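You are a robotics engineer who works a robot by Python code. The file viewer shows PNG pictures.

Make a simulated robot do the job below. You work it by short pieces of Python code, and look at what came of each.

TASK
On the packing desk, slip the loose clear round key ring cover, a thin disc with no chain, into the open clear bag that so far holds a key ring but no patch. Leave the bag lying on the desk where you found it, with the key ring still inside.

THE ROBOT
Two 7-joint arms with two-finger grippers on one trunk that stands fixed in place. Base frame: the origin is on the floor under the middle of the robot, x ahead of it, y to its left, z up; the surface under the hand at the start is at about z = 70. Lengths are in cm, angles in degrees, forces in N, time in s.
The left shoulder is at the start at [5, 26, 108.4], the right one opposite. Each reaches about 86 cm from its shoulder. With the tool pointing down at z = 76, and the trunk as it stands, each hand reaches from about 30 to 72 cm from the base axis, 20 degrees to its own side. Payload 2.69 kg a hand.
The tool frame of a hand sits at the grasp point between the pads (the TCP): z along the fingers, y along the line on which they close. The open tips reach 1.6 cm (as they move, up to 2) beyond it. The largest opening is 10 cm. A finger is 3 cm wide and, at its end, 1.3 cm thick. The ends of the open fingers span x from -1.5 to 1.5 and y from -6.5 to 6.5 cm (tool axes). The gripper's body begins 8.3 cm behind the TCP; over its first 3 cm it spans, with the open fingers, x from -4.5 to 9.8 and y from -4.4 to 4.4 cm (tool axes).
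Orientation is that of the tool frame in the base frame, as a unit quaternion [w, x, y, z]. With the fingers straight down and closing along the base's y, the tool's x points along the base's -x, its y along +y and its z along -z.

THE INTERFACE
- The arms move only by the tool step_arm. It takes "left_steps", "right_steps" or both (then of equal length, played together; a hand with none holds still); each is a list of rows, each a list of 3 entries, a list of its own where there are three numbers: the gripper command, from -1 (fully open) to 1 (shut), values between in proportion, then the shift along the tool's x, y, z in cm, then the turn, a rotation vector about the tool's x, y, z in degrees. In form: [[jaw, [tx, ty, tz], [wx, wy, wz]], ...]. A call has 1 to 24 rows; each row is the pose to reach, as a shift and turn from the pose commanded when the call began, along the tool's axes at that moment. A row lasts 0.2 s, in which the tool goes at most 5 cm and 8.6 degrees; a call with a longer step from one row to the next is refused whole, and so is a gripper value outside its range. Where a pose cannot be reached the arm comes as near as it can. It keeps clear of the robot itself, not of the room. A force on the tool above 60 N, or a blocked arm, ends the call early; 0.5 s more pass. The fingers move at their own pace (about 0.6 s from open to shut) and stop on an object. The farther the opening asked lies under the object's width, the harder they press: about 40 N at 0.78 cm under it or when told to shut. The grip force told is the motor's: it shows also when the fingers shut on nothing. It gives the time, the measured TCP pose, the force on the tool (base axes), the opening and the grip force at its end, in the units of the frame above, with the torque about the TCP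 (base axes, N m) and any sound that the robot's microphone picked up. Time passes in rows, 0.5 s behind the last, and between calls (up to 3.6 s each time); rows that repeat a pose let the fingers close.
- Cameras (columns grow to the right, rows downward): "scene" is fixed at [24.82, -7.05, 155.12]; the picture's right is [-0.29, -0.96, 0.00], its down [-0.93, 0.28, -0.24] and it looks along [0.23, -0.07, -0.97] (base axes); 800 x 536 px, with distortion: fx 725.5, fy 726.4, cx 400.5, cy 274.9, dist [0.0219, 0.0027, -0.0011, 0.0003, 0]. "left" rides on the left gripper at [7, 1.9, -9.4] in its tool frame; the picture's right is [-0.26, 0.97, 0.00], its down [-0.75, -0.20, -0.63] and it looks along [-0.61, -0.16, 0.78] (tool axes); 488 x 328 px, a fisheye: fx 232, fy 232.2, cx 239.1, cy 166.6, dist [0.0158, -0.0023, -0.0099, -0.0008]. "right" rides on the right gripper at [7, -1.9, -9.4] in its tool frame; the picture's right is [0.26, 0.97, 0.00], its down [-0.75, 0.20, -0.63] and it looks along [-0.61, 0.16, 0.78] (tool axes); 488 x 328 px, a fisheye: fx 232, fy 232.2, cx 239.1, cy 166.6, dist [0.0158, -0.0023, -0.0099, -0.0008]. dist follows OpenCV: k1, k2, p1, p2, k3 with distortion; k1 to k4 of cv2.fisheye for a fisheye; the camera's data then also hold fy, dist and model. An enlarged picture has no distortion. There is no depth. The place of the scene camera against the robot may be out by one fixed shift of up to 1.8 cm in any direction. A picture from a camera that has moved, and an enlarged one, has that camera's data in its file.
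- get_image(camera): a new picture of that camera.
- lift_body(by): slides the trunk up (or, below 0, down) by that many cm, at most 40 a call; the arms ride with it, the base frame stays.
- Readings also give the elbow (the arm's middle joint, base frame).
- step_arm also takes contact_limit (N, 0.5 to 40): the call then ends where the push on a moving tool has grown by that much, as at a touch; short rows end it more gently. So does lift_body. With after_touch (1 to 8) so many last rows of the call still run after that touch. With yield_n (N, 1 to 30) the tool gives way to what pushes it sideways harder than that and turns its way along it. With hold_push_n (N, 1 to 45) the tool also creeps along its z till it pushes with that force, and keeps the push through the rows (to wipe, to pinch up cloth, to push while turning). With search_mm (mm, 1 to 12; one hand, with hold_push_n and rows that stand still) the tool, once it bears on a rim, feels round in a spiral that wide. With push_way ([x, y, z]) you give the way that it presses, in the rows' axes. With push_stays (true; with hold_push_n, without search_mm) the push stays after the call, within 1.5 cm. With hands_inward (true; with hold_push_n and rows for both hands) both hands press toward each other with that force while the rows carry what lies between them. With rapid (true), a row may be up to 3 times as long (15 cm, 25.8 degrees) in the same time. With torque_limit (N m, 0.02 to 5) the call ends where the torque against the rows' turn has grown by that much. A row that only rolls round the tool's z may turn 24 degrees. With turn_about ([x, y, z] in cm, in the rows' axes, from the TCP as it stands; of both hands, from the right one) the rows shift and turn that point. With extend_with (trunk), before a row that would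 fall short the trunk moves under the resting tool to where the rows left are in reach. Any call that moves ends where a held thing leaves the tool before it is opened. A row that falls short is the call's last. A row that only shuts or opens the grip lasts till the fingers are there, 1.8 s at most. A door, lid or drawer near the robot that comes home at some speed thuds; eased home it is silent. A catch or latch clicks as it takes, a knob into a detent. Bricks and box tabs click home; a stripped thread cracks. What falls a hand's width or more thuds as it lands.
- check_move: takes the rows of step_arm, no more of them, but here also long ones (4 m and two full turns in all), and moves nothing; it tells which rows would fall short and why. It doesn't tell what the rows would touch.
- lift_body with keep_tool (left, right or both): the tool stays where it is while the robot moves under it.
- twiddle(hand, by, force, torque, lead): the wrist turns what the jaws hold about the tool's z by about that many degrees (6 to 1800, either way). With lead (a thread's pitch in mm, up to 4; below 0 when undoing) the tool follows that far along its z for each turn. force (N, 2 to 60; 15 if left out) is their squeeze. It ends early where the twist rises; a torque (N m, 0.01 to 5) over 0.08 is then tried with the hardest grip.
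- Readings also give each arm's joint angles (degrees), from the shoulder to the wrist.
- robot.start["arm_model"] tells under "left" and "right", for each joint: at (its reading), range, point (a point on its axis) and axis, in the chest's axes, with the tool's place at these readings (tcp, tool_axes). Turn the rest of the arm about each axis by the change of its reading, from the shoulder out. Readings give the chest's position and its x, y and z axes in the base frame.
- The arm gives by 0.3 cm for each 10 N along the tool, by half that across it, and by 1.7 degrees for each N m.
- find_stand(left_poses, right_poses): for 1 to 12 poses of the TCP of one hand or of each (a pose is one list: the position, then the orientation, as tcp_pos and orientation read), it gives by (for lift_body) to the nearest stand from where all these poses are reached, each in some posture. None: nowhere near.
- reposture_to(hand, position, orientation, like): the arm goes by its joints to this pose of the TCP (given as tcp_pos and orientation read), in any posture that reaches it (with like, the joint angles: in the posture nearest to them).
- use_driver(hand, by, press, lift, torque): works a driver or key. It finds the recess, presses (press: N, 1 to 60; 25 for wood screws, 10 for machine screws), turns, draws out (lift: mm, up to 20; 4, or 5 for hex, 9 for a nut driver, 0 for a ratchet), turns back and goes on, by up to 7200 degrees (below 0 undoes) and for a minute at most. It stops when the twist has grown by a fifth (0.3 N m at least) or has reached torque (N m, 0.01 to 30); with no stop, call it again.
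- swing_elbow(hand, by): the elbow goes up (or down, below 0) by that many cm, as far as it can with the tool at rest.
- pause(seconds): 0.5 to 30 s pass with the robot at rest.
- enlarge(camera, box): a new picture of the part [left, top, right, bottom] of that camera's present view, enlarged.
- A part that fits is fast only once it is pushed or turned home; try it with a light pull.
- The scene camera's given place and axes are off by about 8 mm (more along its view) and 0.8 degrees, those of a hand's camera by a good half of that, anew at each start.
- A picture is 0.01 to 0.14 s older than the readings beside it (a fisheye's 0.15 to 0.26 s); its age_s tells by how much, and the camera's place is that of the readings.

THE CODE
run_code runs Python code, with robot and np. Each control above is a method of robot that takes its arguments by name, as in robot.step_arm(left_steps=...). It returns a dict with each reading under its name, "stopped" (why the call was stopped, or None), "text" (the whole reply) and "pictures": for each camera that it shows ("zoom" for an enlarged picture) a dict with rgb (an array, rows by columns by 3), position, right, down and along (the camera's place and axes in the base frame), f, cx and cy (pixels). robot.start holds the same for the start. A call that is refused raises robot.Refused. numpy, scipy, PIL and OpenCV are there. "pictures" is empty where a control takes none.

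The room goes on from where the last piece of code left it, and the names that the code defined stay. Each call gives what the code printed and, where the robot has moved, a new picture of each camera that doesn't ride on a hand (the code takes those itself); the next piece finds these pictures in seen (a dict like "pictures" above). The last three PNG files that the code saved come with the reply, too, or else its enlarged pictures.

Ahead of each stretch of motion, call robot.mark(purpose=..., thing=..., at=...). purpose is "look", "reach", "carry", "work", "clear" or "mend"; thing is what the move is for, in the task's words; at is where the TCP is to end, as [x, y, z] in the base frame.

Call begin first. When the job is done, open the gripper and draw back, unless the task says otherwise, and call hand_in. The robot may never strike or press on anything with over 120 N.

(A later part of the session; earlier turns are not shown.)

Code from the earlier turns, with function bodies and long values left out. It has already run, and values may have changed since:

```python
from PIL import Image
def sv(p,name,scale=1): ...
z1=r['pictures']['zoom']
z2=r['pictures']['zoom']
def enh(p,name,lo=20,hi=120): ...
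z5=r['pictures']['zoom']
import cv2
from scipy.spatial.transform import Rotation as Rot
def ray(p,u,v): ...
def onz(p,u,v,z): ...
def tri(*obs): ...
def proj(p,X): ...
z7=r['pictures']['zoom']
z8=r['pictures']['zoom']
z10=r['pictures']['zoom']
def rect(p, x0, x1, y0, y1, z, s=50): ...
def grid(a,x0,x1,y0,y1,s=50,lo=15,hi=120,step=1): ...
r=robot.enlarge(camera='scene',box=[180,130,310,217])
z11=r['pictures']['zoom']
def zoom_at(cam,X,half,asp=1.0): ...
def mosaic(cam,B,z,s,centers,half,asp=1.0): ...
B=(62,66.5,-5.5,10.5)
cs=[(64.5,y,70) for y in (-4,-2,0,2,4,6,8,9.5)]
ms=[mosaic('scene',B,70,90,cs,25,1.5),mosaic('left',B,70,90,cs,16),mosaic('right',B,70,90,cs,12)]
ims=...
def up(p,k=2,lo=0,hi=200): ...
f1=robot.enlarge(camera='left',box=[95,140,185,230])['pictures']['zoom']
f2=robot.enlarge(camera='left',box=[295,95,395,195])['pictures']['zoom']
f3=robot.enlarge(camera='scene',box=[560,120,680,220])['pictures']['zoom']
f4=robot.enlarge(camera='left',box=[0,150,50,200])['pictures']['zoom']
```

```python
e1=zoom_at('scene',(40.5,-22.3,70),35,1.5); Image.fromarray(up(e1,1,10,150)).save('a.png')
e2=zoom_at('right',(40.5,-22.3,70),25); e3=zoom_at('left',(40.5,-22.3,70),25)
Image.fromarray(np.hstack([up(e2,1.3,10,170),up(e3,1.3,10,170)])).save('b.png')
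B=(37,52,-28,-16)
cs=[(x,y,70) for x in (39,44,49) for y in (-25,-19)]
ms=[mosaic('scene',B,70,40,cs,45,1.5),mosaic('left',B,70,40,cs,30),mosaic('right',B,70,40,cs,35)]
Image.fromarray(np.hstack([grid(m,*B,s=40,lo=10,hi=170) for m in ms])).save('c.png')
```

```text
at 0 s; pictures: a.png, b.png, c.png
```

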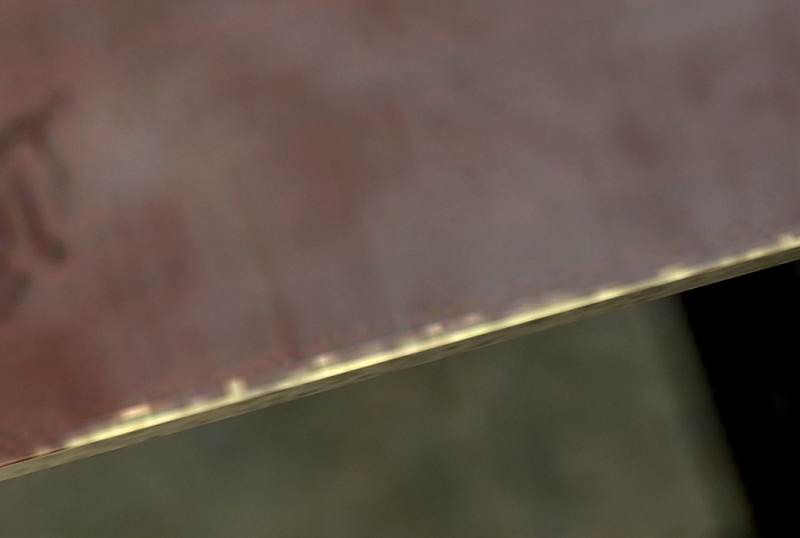

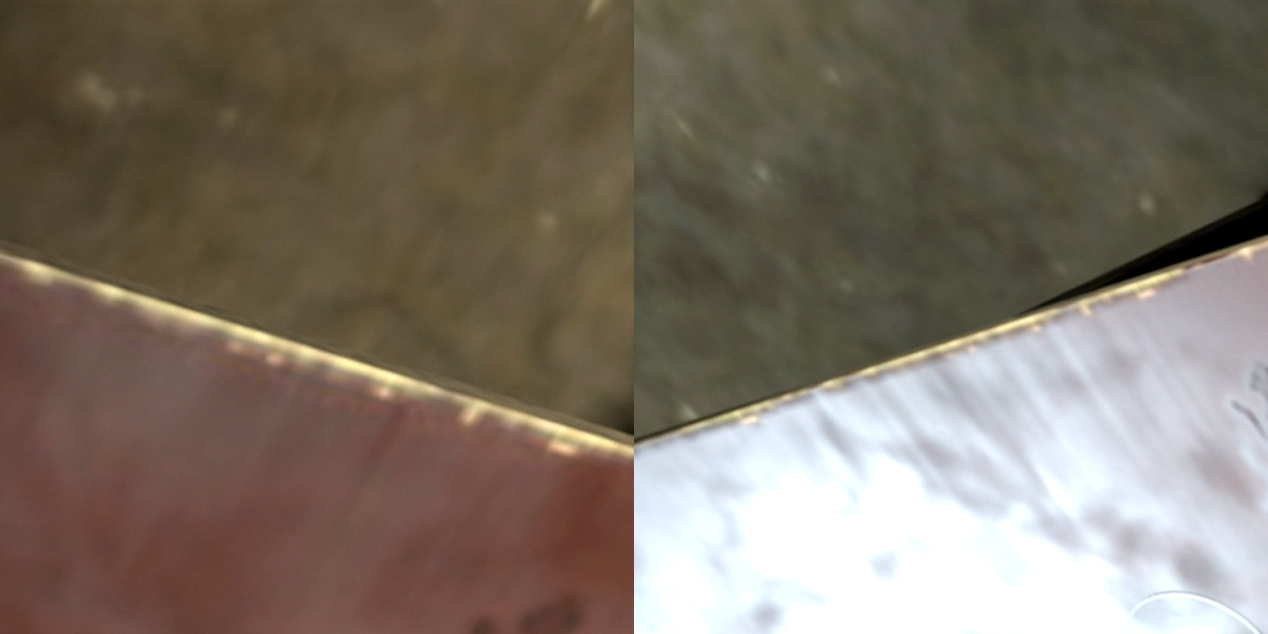

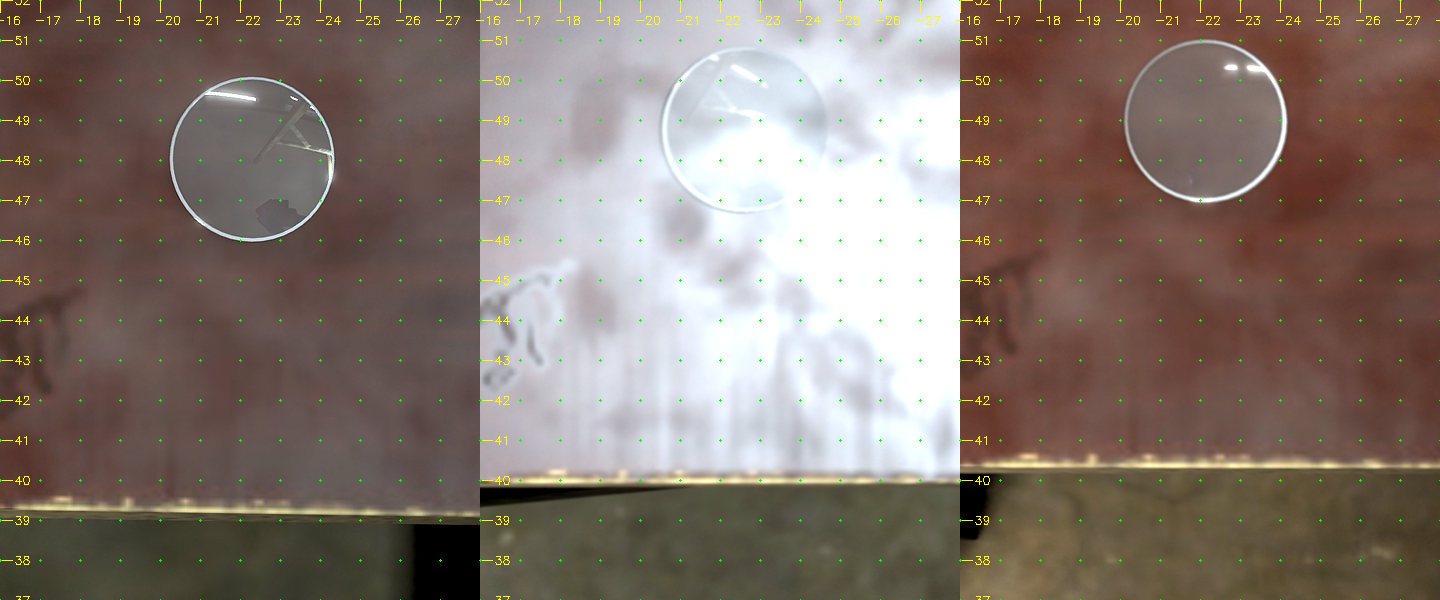

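```python
from scipy.spatial.transform import Slerp
from scipy.optimize import least_squares
def q2R(q): return Rot.from_quat([q[1],q[2],q[3],q[0]])
def R2q(R):
    q=R.as_quat(); return [float(q[3]),float(q[0]),float(q[1]),float(q[2])]
def frame(z,x):
    z=np.array(z,float);z/=np.linalg.norm(z);x=np.array(x,float);x-=z*(x@z);x/=np.linalg.norm(x)
    return Rot.from_matrix(np.stack([x,np.cross(z,x),z],1))
last=robot.start
cmd={h:(np.array(last[h+'_tcp_pos'],float),q2R(last[h+'_orientation'])) for h in('left','right')}
jawc={'left':-1.,'right':-1.}
def jaw(w): return float(np.clip(1-2*w/10,-1,1))
def rows_of(h,poses,base=None):
    p0,R0=base or cmd[h]
    return [[float(j),[float(a) for a in R0.inv().apply(np.array(p)-p0)],[float(a) for a in (R0.inv()*R).as_rotvec(degrees=True)]] for p,R,j in poses]
def chk(h,poses):
    r=robot.check_move(**{h+'_steps':rows_of(h,poses)}); print(r['text']); return r
AM=robot.start['arm_model']
def fk(h,q,chest=(-0.17,0.03,108.31)):
    m=AM[h];T=np.eye(4);pts=[]
    for a,q0,pt,ax in zip(q,m['at'],m['point'],m['axis']):
        pts.append((T@np.r_[pt,1])[:3]+chest)
        R=Rot.from_rotvec(np.radians(a-q0)*np.array(ax)/np.linalg.norm(ax)).as_matrix()
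        A=np.eye(4);A[:3,:3]=R;A[:3,3]=np.array(pt)-R@pt;T=T@A
    return (T@np.r_[m['tcp'],1])[:3]+chest,Rot.from_matrix(T[:3,:3]@np.array(m['tool_axes']).T),pts
def ik(h,p,R,q0,chest=(-0.17,0.03,108.31),w=0.002):
    rg=np.array(AM[h]['range']);q0=np.clip(q0,rg[:,0]+.1,rg[:,1]-.1)
    def f(q):
        P,RR,_=fk(h,q,chest);return np.r_[P-p,(RR*R.inv()).as_rotvec(degrees=True)*0.4,w*(q-q0)]
    s=least_squares(f,q0,bounds=(rg[:,0],rg[:,1]));return s.x,np.linalg.norm(s.fun[:6]),fk(h,s.x,chest)[2][3]
sd=lambda a:np.sin(np.radians(a)); cd=lambda a:np.cos(np.radians(a))
for sx in (1,-1):
    P=[((52,-22.3,78),frame((sd(30),0,-cd(30)),(0,sx,0)),1),((52,-22.3,72),frame((sd(30),0,-cd(30)),(0,sx,0)),1),((43,-22.3,72),frame((sd(30),0,-cd(30)),(0,sx,0)),1),
       ((36,-22.3,72),frame((1,0,0),(0,sx,0)),1),((38,-22.3,70),frame((1,0,0),(0,sx,0)),1),((38,-22.3,80),frame((1,0,-.3),(0,sx,0)),1),((55,-8,90),frame((0,.3,-1),(0,sx,0)),1),((55,1,83),frame((-.15,.3,-1),(0,sx,0)),1)]
    print('camera side',sx); chk('right',P)
    q=np.array(last['right_joint angles'])
    for p,R,_ in P:
        q,e,el=ik('right',np.array(p),R,q); print(p,q.round(0),round(e,2),el.round(0))
```

```text
camera side 1
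right hand would fall short: row 2, 3, 4, 5, 6, 7, 8 (row 2: joint 1, 2 at its end (1 is at the shoulder); short by 6.1 cm and 0.0 degrees; another posture of the arm reaches the last pose; with extend_with the robot looks for a place from which the rows are in reach)
(52, -22.3, 78) [ -66.  147.   35.  113. -128.   42.   11.] 0.23 [ 31. -43. 118.]
(52, -22.3, 72) [ -66.  147.   27.  113. -138.   32.   19.] 4.23 [ 31. -43. 118.]
(43, -22.3, 72) [ -66.  147.   24.  127. -151.   42.   34.] 2.75 [ 31. -43. 118.]
(36, -22.3, 72) [ -66.  147.   27.  144. -164.   84.   49.] 19.43 [ 31. -43. 118.]
(38, -22.3, 70) [ -66.  147.   27.  141. -164.   79.   48.] 20.18 [ 31. -43. 118.]
(38, -22.3, 80) [ -66.  147.   31.  144. -164.   84.   46.] 9.54 [ 31. -43. 118.]
(55, -8, 90) [-66. 147.  60.  96. -60.  52. -40.] 4.93 [ 31. -42. 119.]
(55, 1, 83) [-66. 147.  54. 103. -57.  38. -37.] 13.91 [ 31. -43. 119.]
camera side -1
right hand would fall short: row 2, 3, 4, 5, 6, 7, 8 (row 2: joint 1, 2 at its end (1 is at the shoulder); short by 6.1 cm and 0.0 degrees; another posture of the arm reaches the last pose; with extend_with the robot looks for a place from which the rows are in reach)
(52, -22.3, 78) [ -66.  147.   35.  113. -128.   42. -169.] 0.23 [ 31. -43. 118.]
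(52, -22.3, 72) [ -66.  147.   27.  113. -138.   32. -161.] 4.23 [ 31. -43. 118.]
(43, -22.3, 72) [ -66.  147.   24.  127. -151.   42. -146.] 2.75 [ 31. -43. 118.]
(36, -22.3, 72) [ -66.  147.   27.  144. -164.   84. -131.] 19.43 [ 31. -43. 118.]
(38, -22.3, 70) [ -66.  147.   27.  141. -164.   79. -132.] 20.19 [ 31. -43. 118.]
(38, -22.3, 80) [ -66.  147.   31.  144. -164.   84. -134.] 9.54 [ 31. -43. 118.]
(55, -8, 90) [ -66.  147.   59.  113.  -98.   44. -172.] 10.92 [ 31. -42. 119.]
(55, 1, 83) [ -66.  147.   53.  115.  -95.   31. -172.] 16.12 [ 31. -43. 119.]
at 0 s; pictures: scene
```

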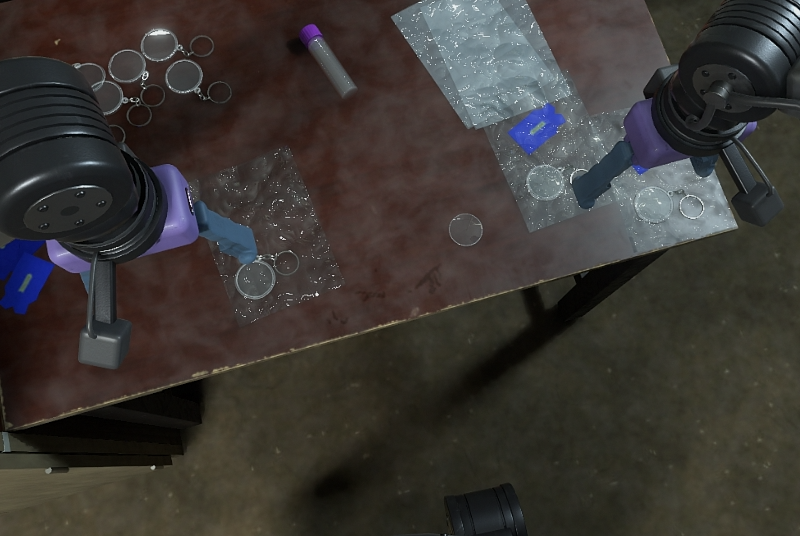

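```python
rng=np.random.default_rng(0)
def sols(h,p,R,n=40,chest=(-0.17,0.03,108.31)):
    rg=np.array(AM[h]['range']);out=[]
    for i in range(n):
        q,e,el=ik(h,np.array(p),R,rng.uniform(rg[:,0],rg[:,1]),chest,w=0.0005)
        if e<0.1: out.append((q,el))
    return out
for sx in (1,-1):
    print('side',sx)
    for name,p,R in [('push',(52,-22.3,76),frame((sd(30),0,-cd(30)),(0,sx,0))),('pinch',(36,-22.3,70),frame((1,0,0),(0,sx,0))),('ins',(55,1,83),frame((-.15,.3,-1),(0,sx,0)))]:
        S=sols('right',p,R,24); print(name)
        for q,el in sorted(S,key=lambda s:(s[0][5]>0,s[1][2])): print('  ',q.round(0),el.round(0))
```

```text
side 1
push
   [ 14. -16.   5. 112. -14. -93.  80.] [ 14. -17.  78.]
   [  87.   47. -112.  112.   46.  -60.  172.] [ 29. -49. 106.]
   [ 106.   36. -139.  112.   48.  -46. -172.] [ 32. -44. 115.]
   [ 106.   36. -139.  112.   48.  -46. -172.] [ 32. -44. 115.]
   [  15.  -23.   10.  112.  161.   91. -107.] [ 15. -13.  79.]
   [  20.   23.  -25.  112. -164.   93.  -60.] [ 17. -38.  80.]
   [  21.   24.  -26.  112. -163.   92.  -58.] [ 18. -39.  81.]
   [  30.   36.  -41.  112. -154.   87.  -45.] [ 20. -44.  85.]
   [  50.   47.  -67.  112. -143.   77.  -29.] [ 24. -49.  94.]
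   [  75.   49.  -98.  112. -137.   66.  -15.] [ 27. -50. 102.]
   [  78.   49. -102.  112. -136.   64.  -13.] [ 28. -49. 103.]
pinch
   [ -39.   -0.   -6.  111. -164.  -18. -109.] [-14. -26.  81.]
   [ -39.   -0.   -6.  111. -164.  -18. -109.] [-14. -26.  81.]
   [ -39.   -0.   -6.  111. -164.  -18. -109.] [-14. -26.  81.]
   [ -39.   -0.   -6.  111. -164.  -18. -109.] [-14. -26.  81.]
   [ 160.  142.  135.  111.  -94.  -55. -156.] [ -3. -45.  83.]
   [-38. -23.  10. 111. 125. -27. -50.] [-12. -13.  83.]
   [  27.   48. -104.  111.  -71.  -90. -151.] [ 15. -49.  87.]
   [  38.   46. -118.  111.  -66.  -98. -148.] [ 19. -48.  88.]
   [-39.   2.  -8. 111.  23.  19.  65.] [-14. -27.  81.]
   [-39.  -8.  -1. 111. -15.  18.  98.] [-14. -21.  82.]
   [155. 147. 143. 111.  80.  47.  26.] [ -6. -43.  82.]
   [-39. -12.   2. 111. -30.  20. 110.] [-14. -19.  82.]
   [-39. -19.   7. 111. -48.  24. 125.] [-13. -15.  83.]
   [165. 138. 128. 111.  89.  60.  24.] [ -1. -47.  83.]
   [-14.  42. -53. 111.  90.  61.  24.] [ -0. -47.  83.]
   [ -7.  46. -63. 111.  94.  67.  24.] [  3. -48.  84.]
   [ 14.  49. -88. 111. 103.  81.  27.] [ 10. -50.  86.]
   [  28.   48. -105.  111.  109.   91.   29.] [ 15. -49.  87.]
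   [  39.   45. -119.  111.  115.   99.   33.] [ 20. -48.  89.]
ins
   [  52.  -14.  -19.   63.   27. -115.  126.] [ 31. -17.  90.]
   [  52.  -14.  -19.   63.   27. -115.  126.] [ 31. -17.  90.]
   [  52.  -14.  -19.   63.   27. -115.  126.] [ 31. -17.  90.]
   [  52.  -14.  -19.   63.   27. -115.  126.] [ 31. -17.  90.]
   [  52.  -14.  -19.   63.   27. -115.  126.] [ 31. -17.  90.]
   [ 83.  10. -88.  63. 100. -79. 143.] [ 37. -29. 104.]
   [  99.    6. -119.   63.  131.  -63.  135.] [ 38. -27. 113.]
   [  68.    5.  -60.   63. -105.   95.  -38.] [ 36. -27.  97.]
   [ 76.   9. -75.  63. -92.  86. -36.] [ 37. -29. 101.]
   [ 85.   9. -93.  63. -76.  77. -38.] [ 38. -29. 105.]
   [  92.    8. -106.   63.  -63.   70.  -40.] [ 38. -29. 109.]
   [  93.    8. -106.   63.  -63.   69.  -40.] [ 38. -29. 109.]
   [ 111.   -6. -147.   63.  -12.   54.  -62.] [ 36. -21. 119.]
side -1
push
   [ 16.   9. -13. 112.   5. -95. -74.] [ 16. -31.  77.]
   [  15.  -23.   10.  112.  -19.  -91. -107.] [ 15. -13.  79.]
   [ 22.  25. -28. 112.  18. -92. -57.] [ 18. -39.  81.]
   [ 47.  46. -63. 112.  35. -78. -31.] [ 23. -48.  92.]
   [ 51.  47. -69. 112.  37. -76. -28.] [ 24. -49.  94.]
   [ 68.  49. -89. 112.  42. -69. -19.] [ 26. -50. 100.]
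   [ 69.  49. -90. 112.  42. -68. -18.] [ 26. -50. 100.]
   [ 76.  49. -99. 112.  44. -65. -14.] [ 27. -50. 102.]
   [  87.   47. -112.  112.   46.  -60.   -8.] [ 29. -49. 106.]
   [ 14. -19.   7. 112. 164.  93.  77.] [ 14. -16.  78.]
   [ 14. -19.   7. 112. 164.  93.  77.] [ 14. -16.  78.]
   [ 15. -23.  10. 112. 161.  91.  73.] [ 15. -13.  79.]
   [ 15. -23.  10. 112. 161.  91.  73.] [ 15. -13.  79.]
   [  20.   23.  -25.  112. -164.   93.  120.] [ 17. -38.  80.]
   [  20.   23.  -25.  112. -164.   93.  120.] [ 17. -38.  80.]
   [  20.   23.  -25.  112. -164.   93.  120.] [ 17. -38.  80.]
   [  62.   49.  -82.  112. -140.   72.  158.] [ 25. -50.  98.]
   [  69.   49.  -91.  112. -138.   68.  162.] [ 26. -50. 100.]
   [  74.   49.  -96.  112. -137.   66.  165.] [ 27. -50. 102.]
pinch
   [159. 143. 137. 111. -95. -53.  25.] [ -4. -45.  82.]
   [-38. -23.  10. 111. 125. -27. 130.] [-12. -13.  83.]
   [-38. -23.  10. 111. 125. -27. 130.] [-12. -13.  83.]
   [-38. -23.  10. 111. 125. -27. 130.] [-12. -13.  83.]
   [ -4.  46. -66. 111. -85. -69.  25.] [  4. -49.  84.]
   [  6.  49. -78. 111. -80. -76.  26.] [  8. -49.  85.]
   [  9.  49. -82. 111. -79. -79.  26.] [  9. -50.  86.]
   [  37.   46. -116.  111.  -66.  -97.   32.] [ 19. -48.  88.]
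   [  57.   32. -144.  111.  -49. -115.   44.] [ 28. -43.  91.]
   [  57.   32. -144.  111.  -49. -115.   44.] [ 28. -43.  91.]
   [ -39.    0.   -7.  111.   18.   18. -111.] [-14. -26.  81.]
   [ 155.  147.  143.  111.   80.   47. -154.] [ -6. -43.  82.]
   [-39. -18.   7. 111. -46.  24. -57.] [-13. -16.  83.]
   [-39. -19.   7. 111. -46.  24. -56.] [-13. -16.  83.]
   [  12.   49.  -86.  111.  102.   81. -154.] [ 10. -50.  86.]
   [  22.   49.  -98.  111.  107.   87. -152.] [ 13. -50.  87.]
ins
   [  52.  -14.  -19.   63.   27. -115.  -54.] [ 31. -17.  90.]
   [  59.   -1.  -42.   63.   56. -105.  -42.] [ 34. -24.  93.]
   [ 81.   9. -85.  63.  97. -81. -37.] [ 37. -29. 103.]
   [  91.    9. -104.   63.  115.  -71.  -40.] [ 38. -29. 109.]
   [  52.  -14.  -19.   63. -152.  115.  126.] [ 31. -17.  90.]
   [  65.    3.  -54.   63. -112.   99.  141.] [ 35. -26.  95.]
   [ 85.  10. -92.  63. -77.  77. 143.] [ 38. -29. 105.]
   [ 101.    5. -122.   63.  -46.   62.  134.] [ 37. -27. 113.]
at 0 s; pictures: none, as the robot has not moved
```

```python
Rpush=frame((sd(35),0,-cd(35)),(0,-1,0))
q0=np.array(last['right_joint angles'])
for like in ([68,49,-89,112,42,-69,-19],[47,46,-63,112,35,-78,-31]):
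    q1,e,el=ik('right',np.array([51,-23,84.]),Rpush,np.array(like,float)); print(q1,e,el)
    for t in np.linspace(0,1,11):
        p,R,pts=fk('right',q0+(q1-q0)*t); print(round(t,1),p,R.as_matrix()[:,2],pts[3])
```

```text
[ 73.62  54.34 -85.28 121.32  44.29 -74.94 -17.96] 0.00013854176499533916 [ 24.89 -51.62 102.58]
0.0 [ 43.06 -35.55  92.14] [-0. -0. -1.] [ 18.   -51.65 124.43]
0.1 [ 44.22 -34.91  93.48] [ 0.17  0.31 -0.94] [ 13.38 -54.26 123.12]
0.2 [ 46.57 -34.68  95.92] [ 0.4   0.52 -0.75] [  9.62 -56.34 120.45]
0.3 [ 49.39 -35.58  98.61] [ 0.63  0.59 -0.51] [  7.1  -57.84 116.8 ]
0.4 [ 52.09 -37.35 100.27] [ 0.8   0.52 -0.28] [  6.08 -58.73 112.62]
0.5 [ 54.44 -38.84  99.96] [ 0.91  0.38 -0.15] [  6.63 -58.98 108.43]
0.6 [ 56.33 -38.67  97.58] [ 0.96  0.24 -0.16] [  8.67 -58.62 104.77]
0.7 [ 57.41 -36.1   93.85] [ 0.95  0.15 -0.28] [ 11.94 -57.65 102.08]
0.8 [ 57.06 -31.52  89.84] [ 0.88  0.11 -0.46] [ 16.05 -56.13 100.71]
0.9 [ 54.85 -26.5   86.37] [ 0.75  0.09 -0.66] [ 20.53 -54.09 100.86]
1.0 [ 51. -23.  84.] [ 0.57  0.   -0.82] [ 24.89 -51.62 102.58]
[ 51.3   49.86 -58.98 121.31  38.41 -84.71 -29.21] 0.00014387179089287618 [ 23.1  -50.09  94.99]
0.0 [ 43.06 -35.55  92.14] [-0. -0. -1.] [ 18.   -51.65 124.43]
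0.1 [ 44.76 -33.99  93.44] [ 0.18  0.32 -0.93] [ 13.87 -54.35 122.66]
0.2 [ 47.57 -33.36  96.24] [ 0.42  0.54 -0.73] [ 10.44 -56.47 119.76]
0.3 [ 50.66 -34.44  99.47] [ 0.66  0.6  -0.46] [  8.02 -57.97 116.  ]
0.4 [ 53.37 -36.98 101.65] [ 0.84  0.5  -0.22] [  6.82 -58.8  111.7 ]
0.5 [ 55.46 -39.71 101.57] [ 0.94  0.32 -0.09] [  6.93 -58.95 107.25]
0.6 [ 56.92 -40.99  99.01] [ 0.99  0.13 -0.1 ] [  8.34 -58.42 103.04]
0.7 [ 57.64 -39.55  94.73] [ 0.97  0.   -0.24] [ 10.93 -57.23  99.44]
0.8 [ 57.18 -35.23  90.08] [ 0.9  -0.03 -0.44] [ 14.47 -55.41  96.76]
0.9 [ 55.01 -29.09  86.27] [ 0.76 -0.01 -0.65] [ 18.65 -53.01  95.23]
1.0 [ 51. -23.  84.] [ 0.57  0.   -0.82] [ 23.1  -50.09  94.99]
at 0 s; pictures: none, as the robot has not moved
```

```python
def show(r,hs=('left','right')):
    global last; last=r
    print('t',r['time_s'],'stopped',r['stopped'])
    for h in hs:
        print(h,r[h+'_tcp_pos'],'z',q2R(r[h+'_orientation']).as_matrix()[:,2],'F',r[h+'_contact_force'],'w',r[h+'_width'],'g',r[h+'_gripper_force'],'q',r[h+'_joint angles'])
    print([l for l in r['text'].split('\n') if not l.startswith(('left_','right_','time_s','chest axes','trunk'))])
def sync(h):
    cmd[h]=(np.array(last[h+'_tcp_pos'],float),q2R(last[h+'_orientation']))
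robot.mark(purpose='reach',thing='loose clear round key ring cover',at=[52,-22.3,72])
r=robot.reposture_to(hand='right',position=[51,-23,84],orientation=R2q(Rpush),like=[62,52,-72,121,41,-80,-23])
show(r); cmd['right']=(np.array([51,-23,84.]),Rpush)
pr=robot.get_image(camera='right')['pictures']['right']; sv(pr,'a.png',2)
B=(37,53,-28,-16)
ms=[mosaic('right',B,70,40,cs,45)]
Image.fromarray(np.hstack([grid(m,*B,s=40,lo=10,hi=170) for m in ms])).save('b.png')
```

```text
t 4.7 stopped None
left [44.12, 6.21, 99.98] z [-0. -0. -1.] F [0.4, -0.1, 0.1] w 10.01 g 0.2 q [98.7, 21.8, -79.8, 98.5, 100.2, -102.0, 78.6]
right [51.07, -22.97, 84.07] z [ 0.57  0.   -0.82] F [0.1, 0.6, 0.4] w 9.98 g 0.0 q [61.4, 52.9, -71.2, 121.7, 41.3, -80.2, -23.5]
['chest position: [-0.17, 0.03, 108.35]']
at 5 s; pictures: scene, a.png, b.png
```

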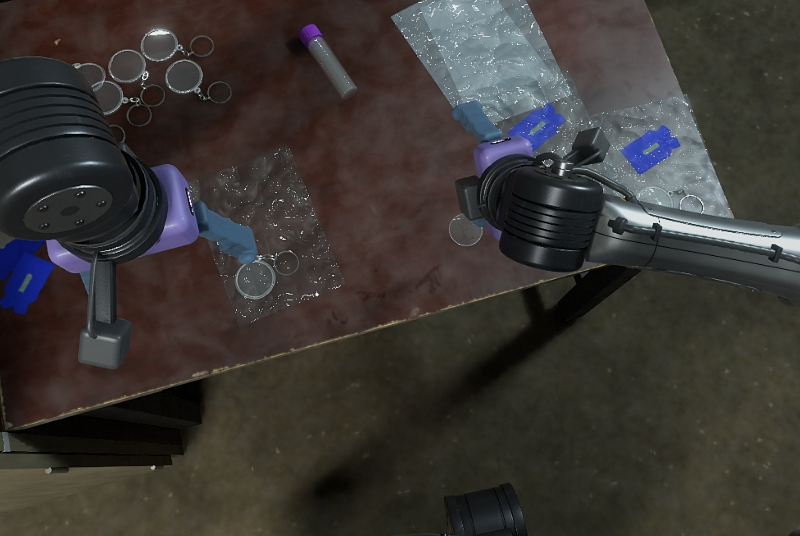

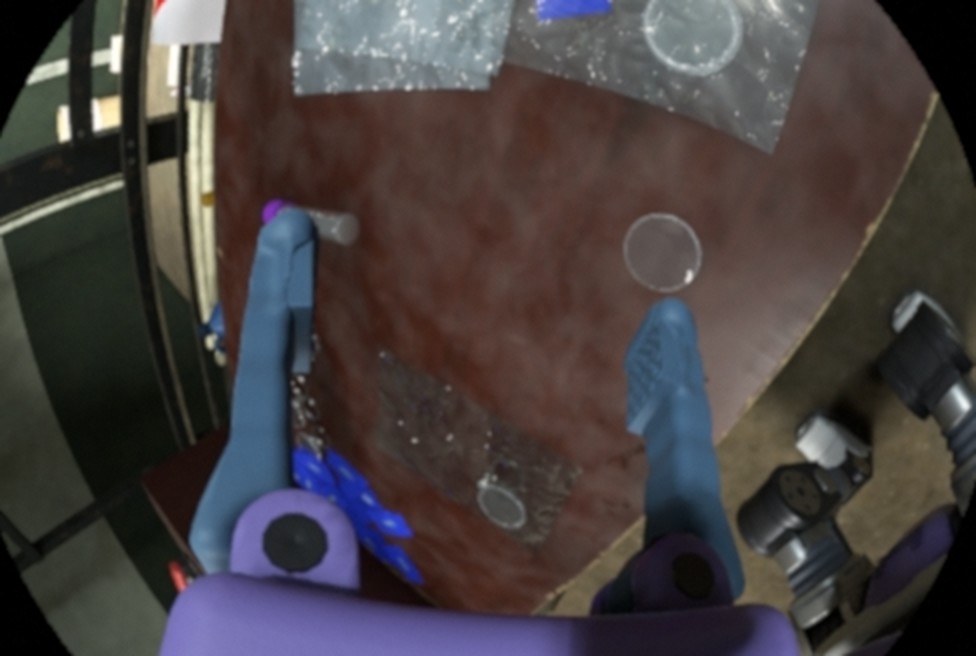

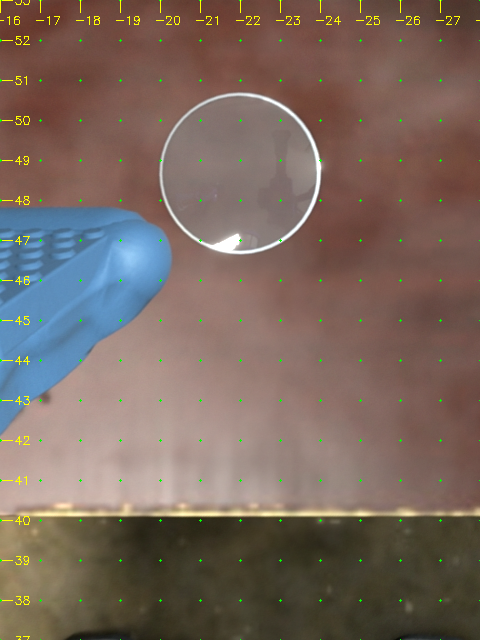

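```python
from scipy.interpolate import PchipInterpolator
def path(h,wps,n,ts=None,ease=True):
    # wps: list of (pos,R,jaw); smooth through them in n rows
    P=np.array([cmd[h][0]]+[w[0] for w in wps],float);Rs=Rot.concatenate([cmd[h][1]]+[w[1] for w in wps]);J=[jawc[h]]+[w[2] for w in wps]
    if ts is None:
        d=[max(np.linalg.norm(P[i+1]-P[i])/5,np.degrees((Rs[i].inv()*Rs[i+1]).magnitude())/8.6,1e-3) for i in range(len(wps))]
        ts=np.cumsum(d)/np.sum(d)
    ts=np.r_[0,ts]; ts[-1]=1
    u=np.arange(1,n+1)/n
    if ease: u=u-0.6*np.sin(2*np.pi*u)/(2*np.pi)
    u=np.clip(u,0,1)
    Pi=PchipInterpolator(ts,P)(u);Ri=Slerp(ts,Rs)(u);Ji=np.interp(u,ts,J)
    return [(Pi[i],Ri[i],Ji[i]) for i in range(n)]
def run(left=None,right=None,**kw):
    a={}
    for h,P in(('left',left),('right',right)):
        if P: a[h+'_steps']=rows_of(h,P)
    r=robot.step_arm(**a,**kw); hs=[h for h,P in(('left',left),('right',right)) if P]; show(r,hs)
    for h,P in(('left',left),('right',right)):
        if P:
            jawc[h]=P[-1][2]; cmd[h]=(np.array(P[-1][0],float),P[-1][1])
            if r['stopped'] or 'hold_push_n' in kw: cmd[h]=(np.array(r[h+'_tcp_pos'],float),P[-1][1])
    return r
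r=run(right=path('right',[((51.7,-22.4,77),Rpush,1),((52,-22.15,73.3),Rpush,1)],7))
g1=robot.enlarge(camera='right',box=[200,110,300,210])['pictures']['zoom']; Image.fromarray(up(g1,2)).save('a.png')
r=run(right=path('right',[((52,-22.15,71.3),Rpush,1)],12,ease=False),contact_limit=2.5)
pr=robot.get_image(camera='right')['pictures']['right']; sv(pr,'b.png',2)
```

```text
t 6.5 stopped None
right [51.96, -22.26, 73.37] z [ 0.57 -0.   -0.82] F [0.3, 0.7, 0.1] w 0.0 g 34.8 q [51.6, 48.3, -76.4, 111.8, 28.5, -69.8, -20.9]
["right joints allow a turn about the tool's z of: [260.0, -200.0]", 'chest position: [-0.17, 0.03, 108.35]']
t 9.2 stopped stopped in row 11 (right hand): the force on the tool changed by as much as was asked; the commanded pose now lies on the row's line, as far along as the tool got
right [51.83, -22.23, 71.94] z [ 0.57 -0.   -0.82] F [-0.2, -0.6, 0.4] w 0.0 g 34.9 q [50.2, 47.6, -76.9, 110.1, 26.8, -68.3, -20.4]
["right joints allow a turn about the tool's z of: [260.0, -200.0]", 'chest position: [-0.18, 0.03, 108.35]', "stopped in row 11 (right hand): the force on the tool changed by as much as was asked; the commanded pose now lies on the row's line, as far along as the tool got"]
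at 9 s; pictures: scene, a.png, b.png
```

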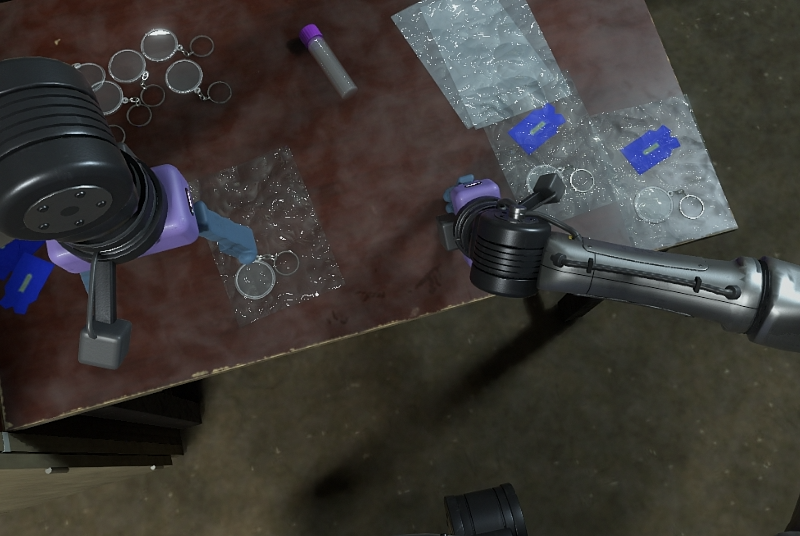

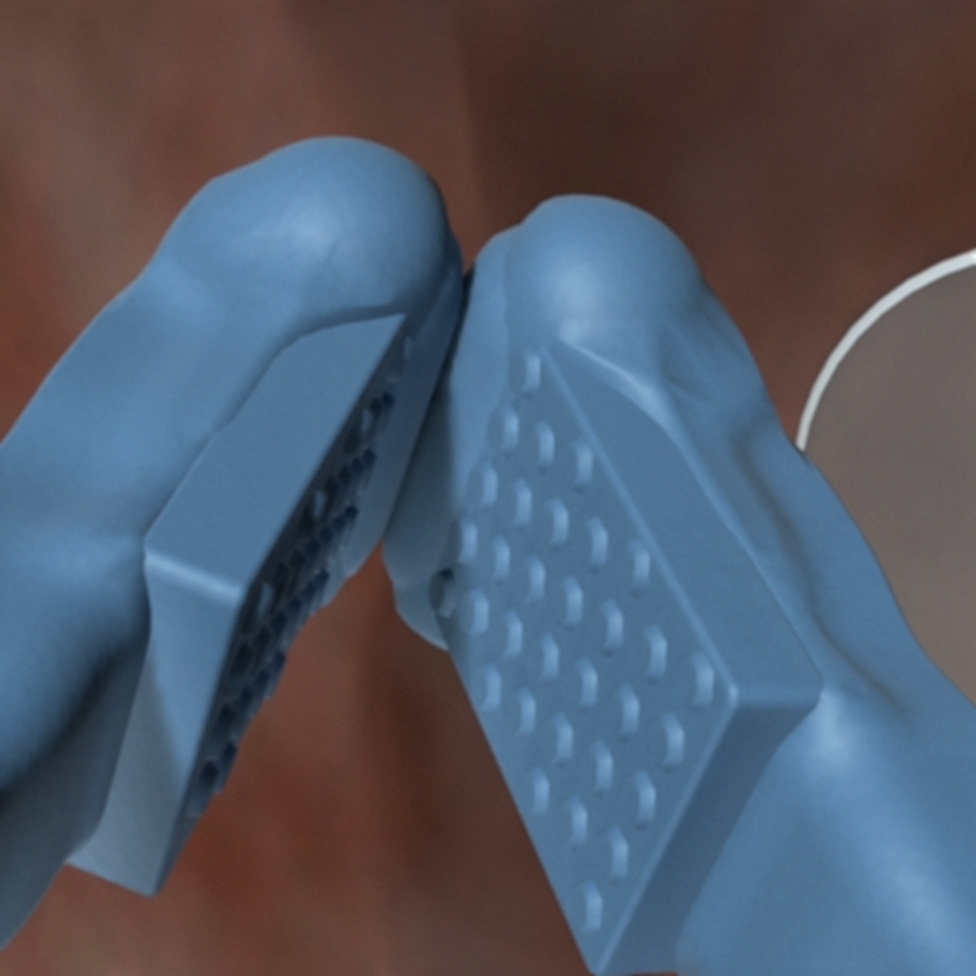

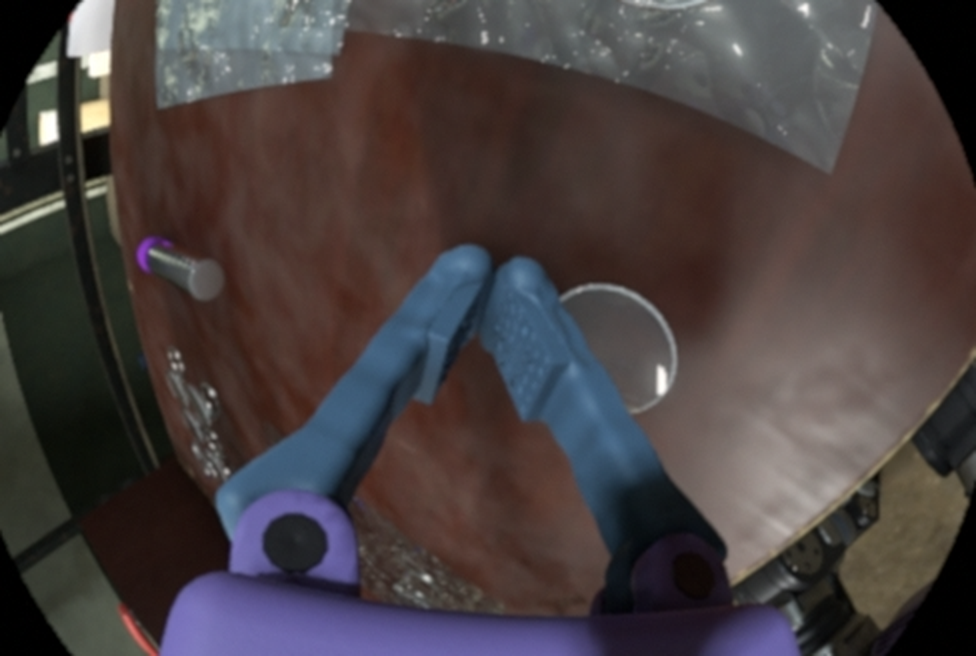

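```python
robot.mark(purpose='work',thing='loose clear round key ring cover',at=[42.9,-22.15,71.9])
down=[float(a) for a in Rpush.inv().apply([0,0,-1])]
z=cmd['right'][0][2]
r=run(right=path('right',[((44.4,-22.1,z),Rpush,1)],14),hold_push_n=2,push_way=down)
B=(36,48,-28,-16)
cs=[(x,y,70) for x in (40,44) for y in (-24,-20)]
ms=[mosaic('left',B,70,55,cs,25),mosaic('right',B,70,55,cs,60)]
Image.fromarray(np.hstack([grid(m,*B,s=55,lo=10,hi=200) for m in ms])).save('b.png')
pr=robot.get_image(camera='right')['pictures']['right']; sv(pr,'a.png',2)
```

```text
t 12.3 stopped None
right [44.34, -21.94, 71.97] z [ 0.57 -0.   -0.82] F [1.0, -0.1, 1.1] w 0.0 g 34.6 q [44.4, 53.0, -78.2, 123.7, 19.6, -73.5, -13.3]
["right joints allow a turn about the tool's z of: [260.0, -200.0]", 'chest position: [-0.18, 0.03, 108.35]']
at 12 s; pictures: scene, b.png, a.png
```

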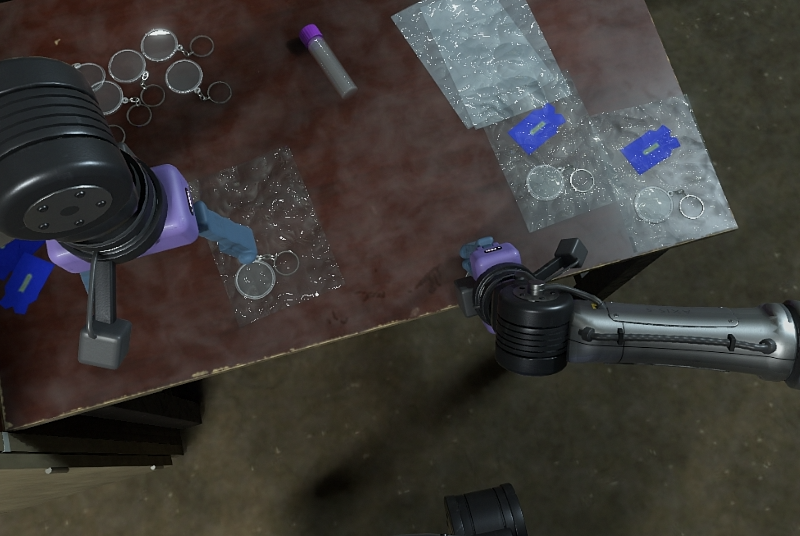

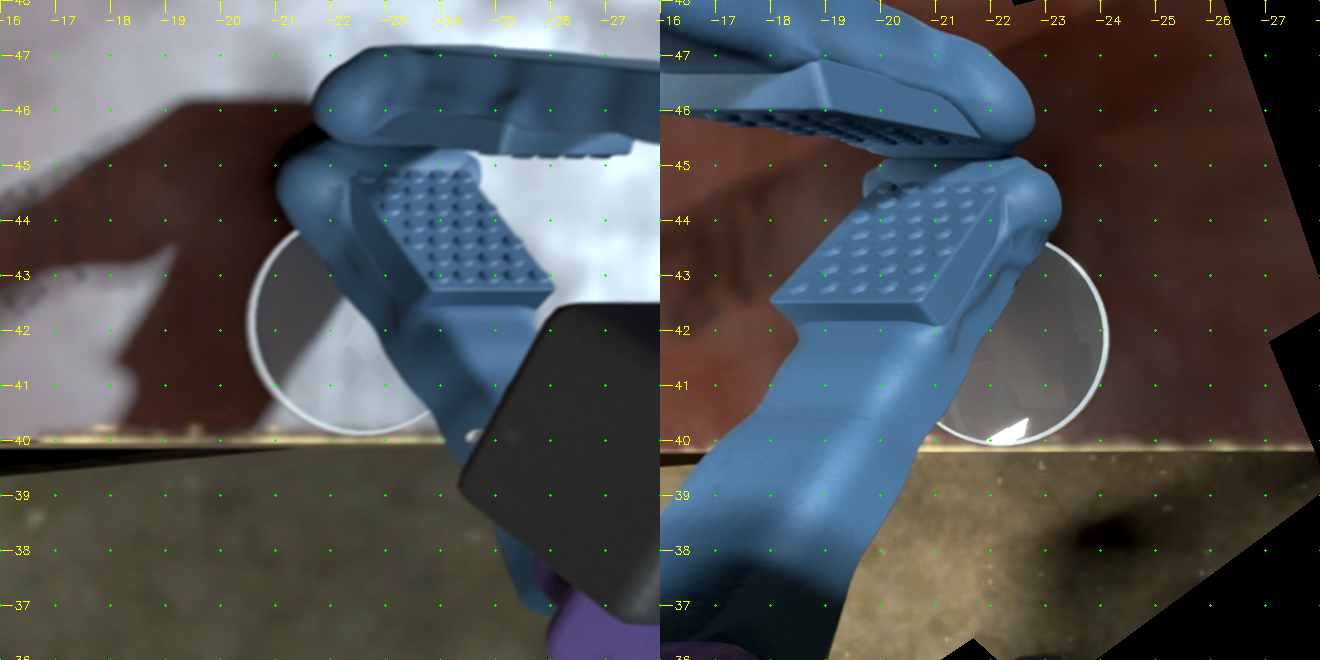

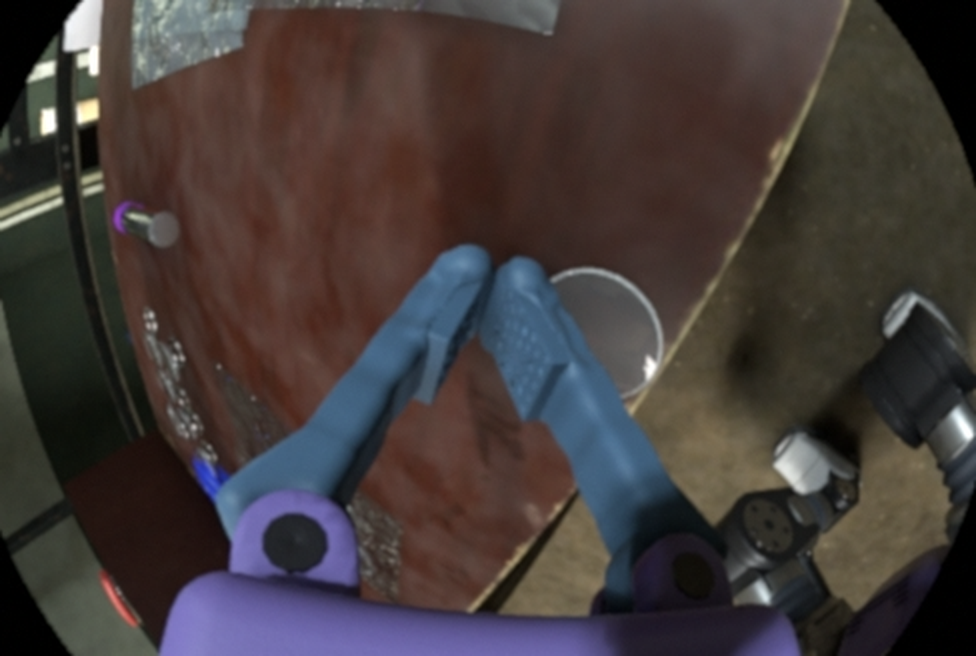

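```python
p=cmd['right'][0]
r=run(right=path('right',[(p+[-1.72,0,0],Rpush,1)],8),hold_push_n=2,push_way=down)
ms=[mosaic('left',B,70,55,cs,25),mosaic('right',B,70,55,cs,60)]
Image.fromarray(np.hstack([grid(m,*B,s=55,lo=10,hi=200) for m in ms])).save('b.png')
# finger tip geometry in tool frame
pr=robot.get_image(camera='right')['pictures']['right']; sv(pr,'a.png',2)
def toolcam(p,h):
    q=dict(p); s=1 if h=='left' else -1
    R=q2R(last[h+'_orientation']);P=np.array(last[h+'_tcp_pos'])
    q['position']=R.inv().apply(np.array(p['position'])-P)
    for k in('right','down','along'): q[k]=R.inv().apply(p[k])
    return q
g1=robot.enlarge(camera='right',box=[200,110,300,210])['pictures']['zoom']; gt=toolcam(g1,'right')
for uv in [(466/2,290/2),(385/2,545/2),(340/2,245/2),(597/2,285/2)]:
    o,d=ray(gt,*uv); print([ (o+d*(x-o[0])/d[0]).round(2) for x in(0.9,-0.9)], o+d*(0-o[1])/d[1])
```

```text
t 14.2 stopped None
right [42.79, -22.05, 71.85] z [ 0.57 -0.   -0.82] F [0.5, -0.6, 0.7] w 0.0 g 35.0 q [42.9, 54.0, -78.7, 126.4, 17.6, -74.8, -11.8]
["right joints allow a turn about the tool's z of: [260.0, -200.0]", 'chest position: [-0.18, 0.03, 108.35]']
[array([0.9 , 0.28, 0.71]), array([-0.9 ,  0.91,  3.74])] [ 1.7   0.   -0.63]
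[array([ 0.9 , -0.19, -1.71]), array([-0.9 ,  0.3 ,  0.62])] [ 0.19  0.   -0.79]
[array([ 0.9 , -0.45,  0.88]), array([-0.9 , -0.03,  3.96])] [-1.03  0.    4.19]
[array([0.9 , 1.08, 1.09]), array([-0.9 ,  1.94,  4.24])] [ 3.15  0.   -2.83]
at 14 s; pictures: scene, b.png, a.png
```

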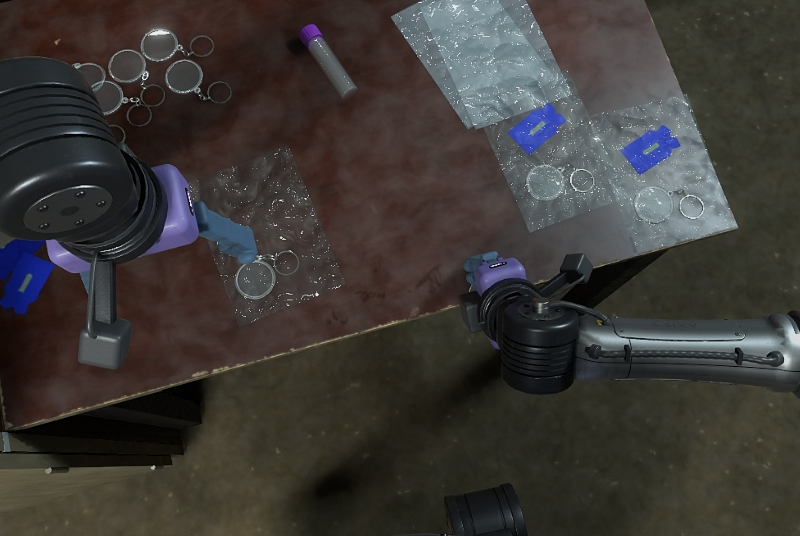

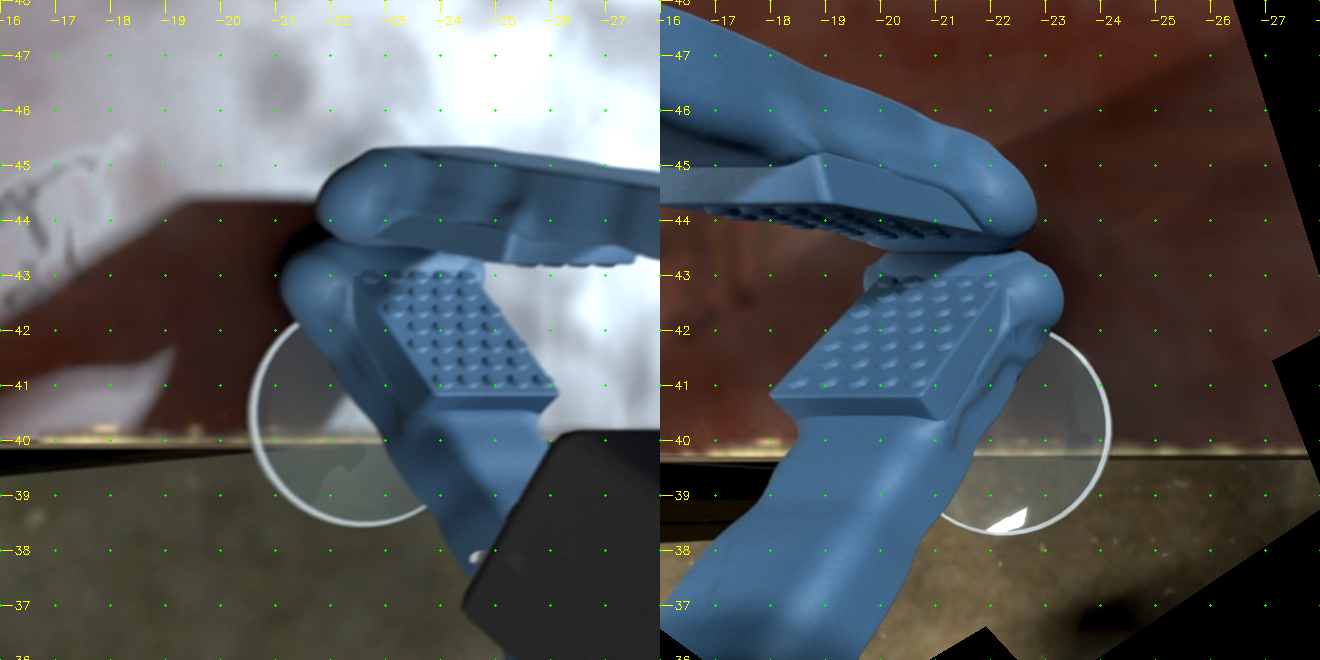

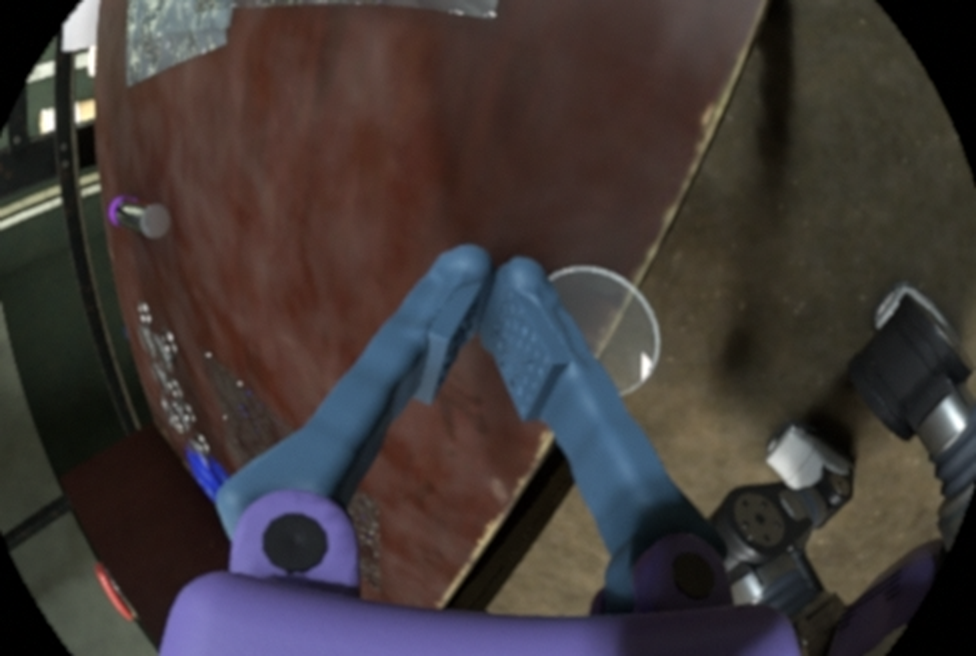

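```python
Rt=lambda a:frame((sd(a),0,-cd(a)),(0,-1,0))
P=path('right',[((42.8,-22.15,73.4),Rt(38),1),((39.5,-22.2,74.4),Rt(60),jaw(1.5)),((35.6,-22.2,72.6),Rt(82),jaw(2.2)),((35.5,-22.2,70.1),Rt(90),jaw(2.2))],15,ts=[0.15,0.48,0.8,1])
c=chk('right',P)
if 'short' not in c['text']:
    robot.mark(purpose='reach',thing='loose clear round key ring cover',at=[38,-22.2,70.1])
    r=run(right=P)
    pr=robot.get_image(camera='right')['pictures']['right']; sv(pr,'a.png',2)
    s1=zoom_at('scene',(38.5,-22.3,70),35,1.5); l1=zoom_at('left',(38.5,-22.3,70),22); r1=zoom_at('right',(38.5,-22.3,70),70)
    Image.fromarray(np.hstack([up(l1,1.4,0,220),up(r1,1.4)])).save('b.png'); Image.fromarray(up(s1,1)).save('c.png')
```

```text
right hand would fall short: row 9, 10, 11, 12, 13, 14, 15 (row 9: the arm would meet the robot's body; short by 0.4 cm and 2.0 degrees; another posture of the arm reaches the last pose; with extend_with the robot looks for a place from which the rows are in reach)
at 14 s; pictures: scene
```

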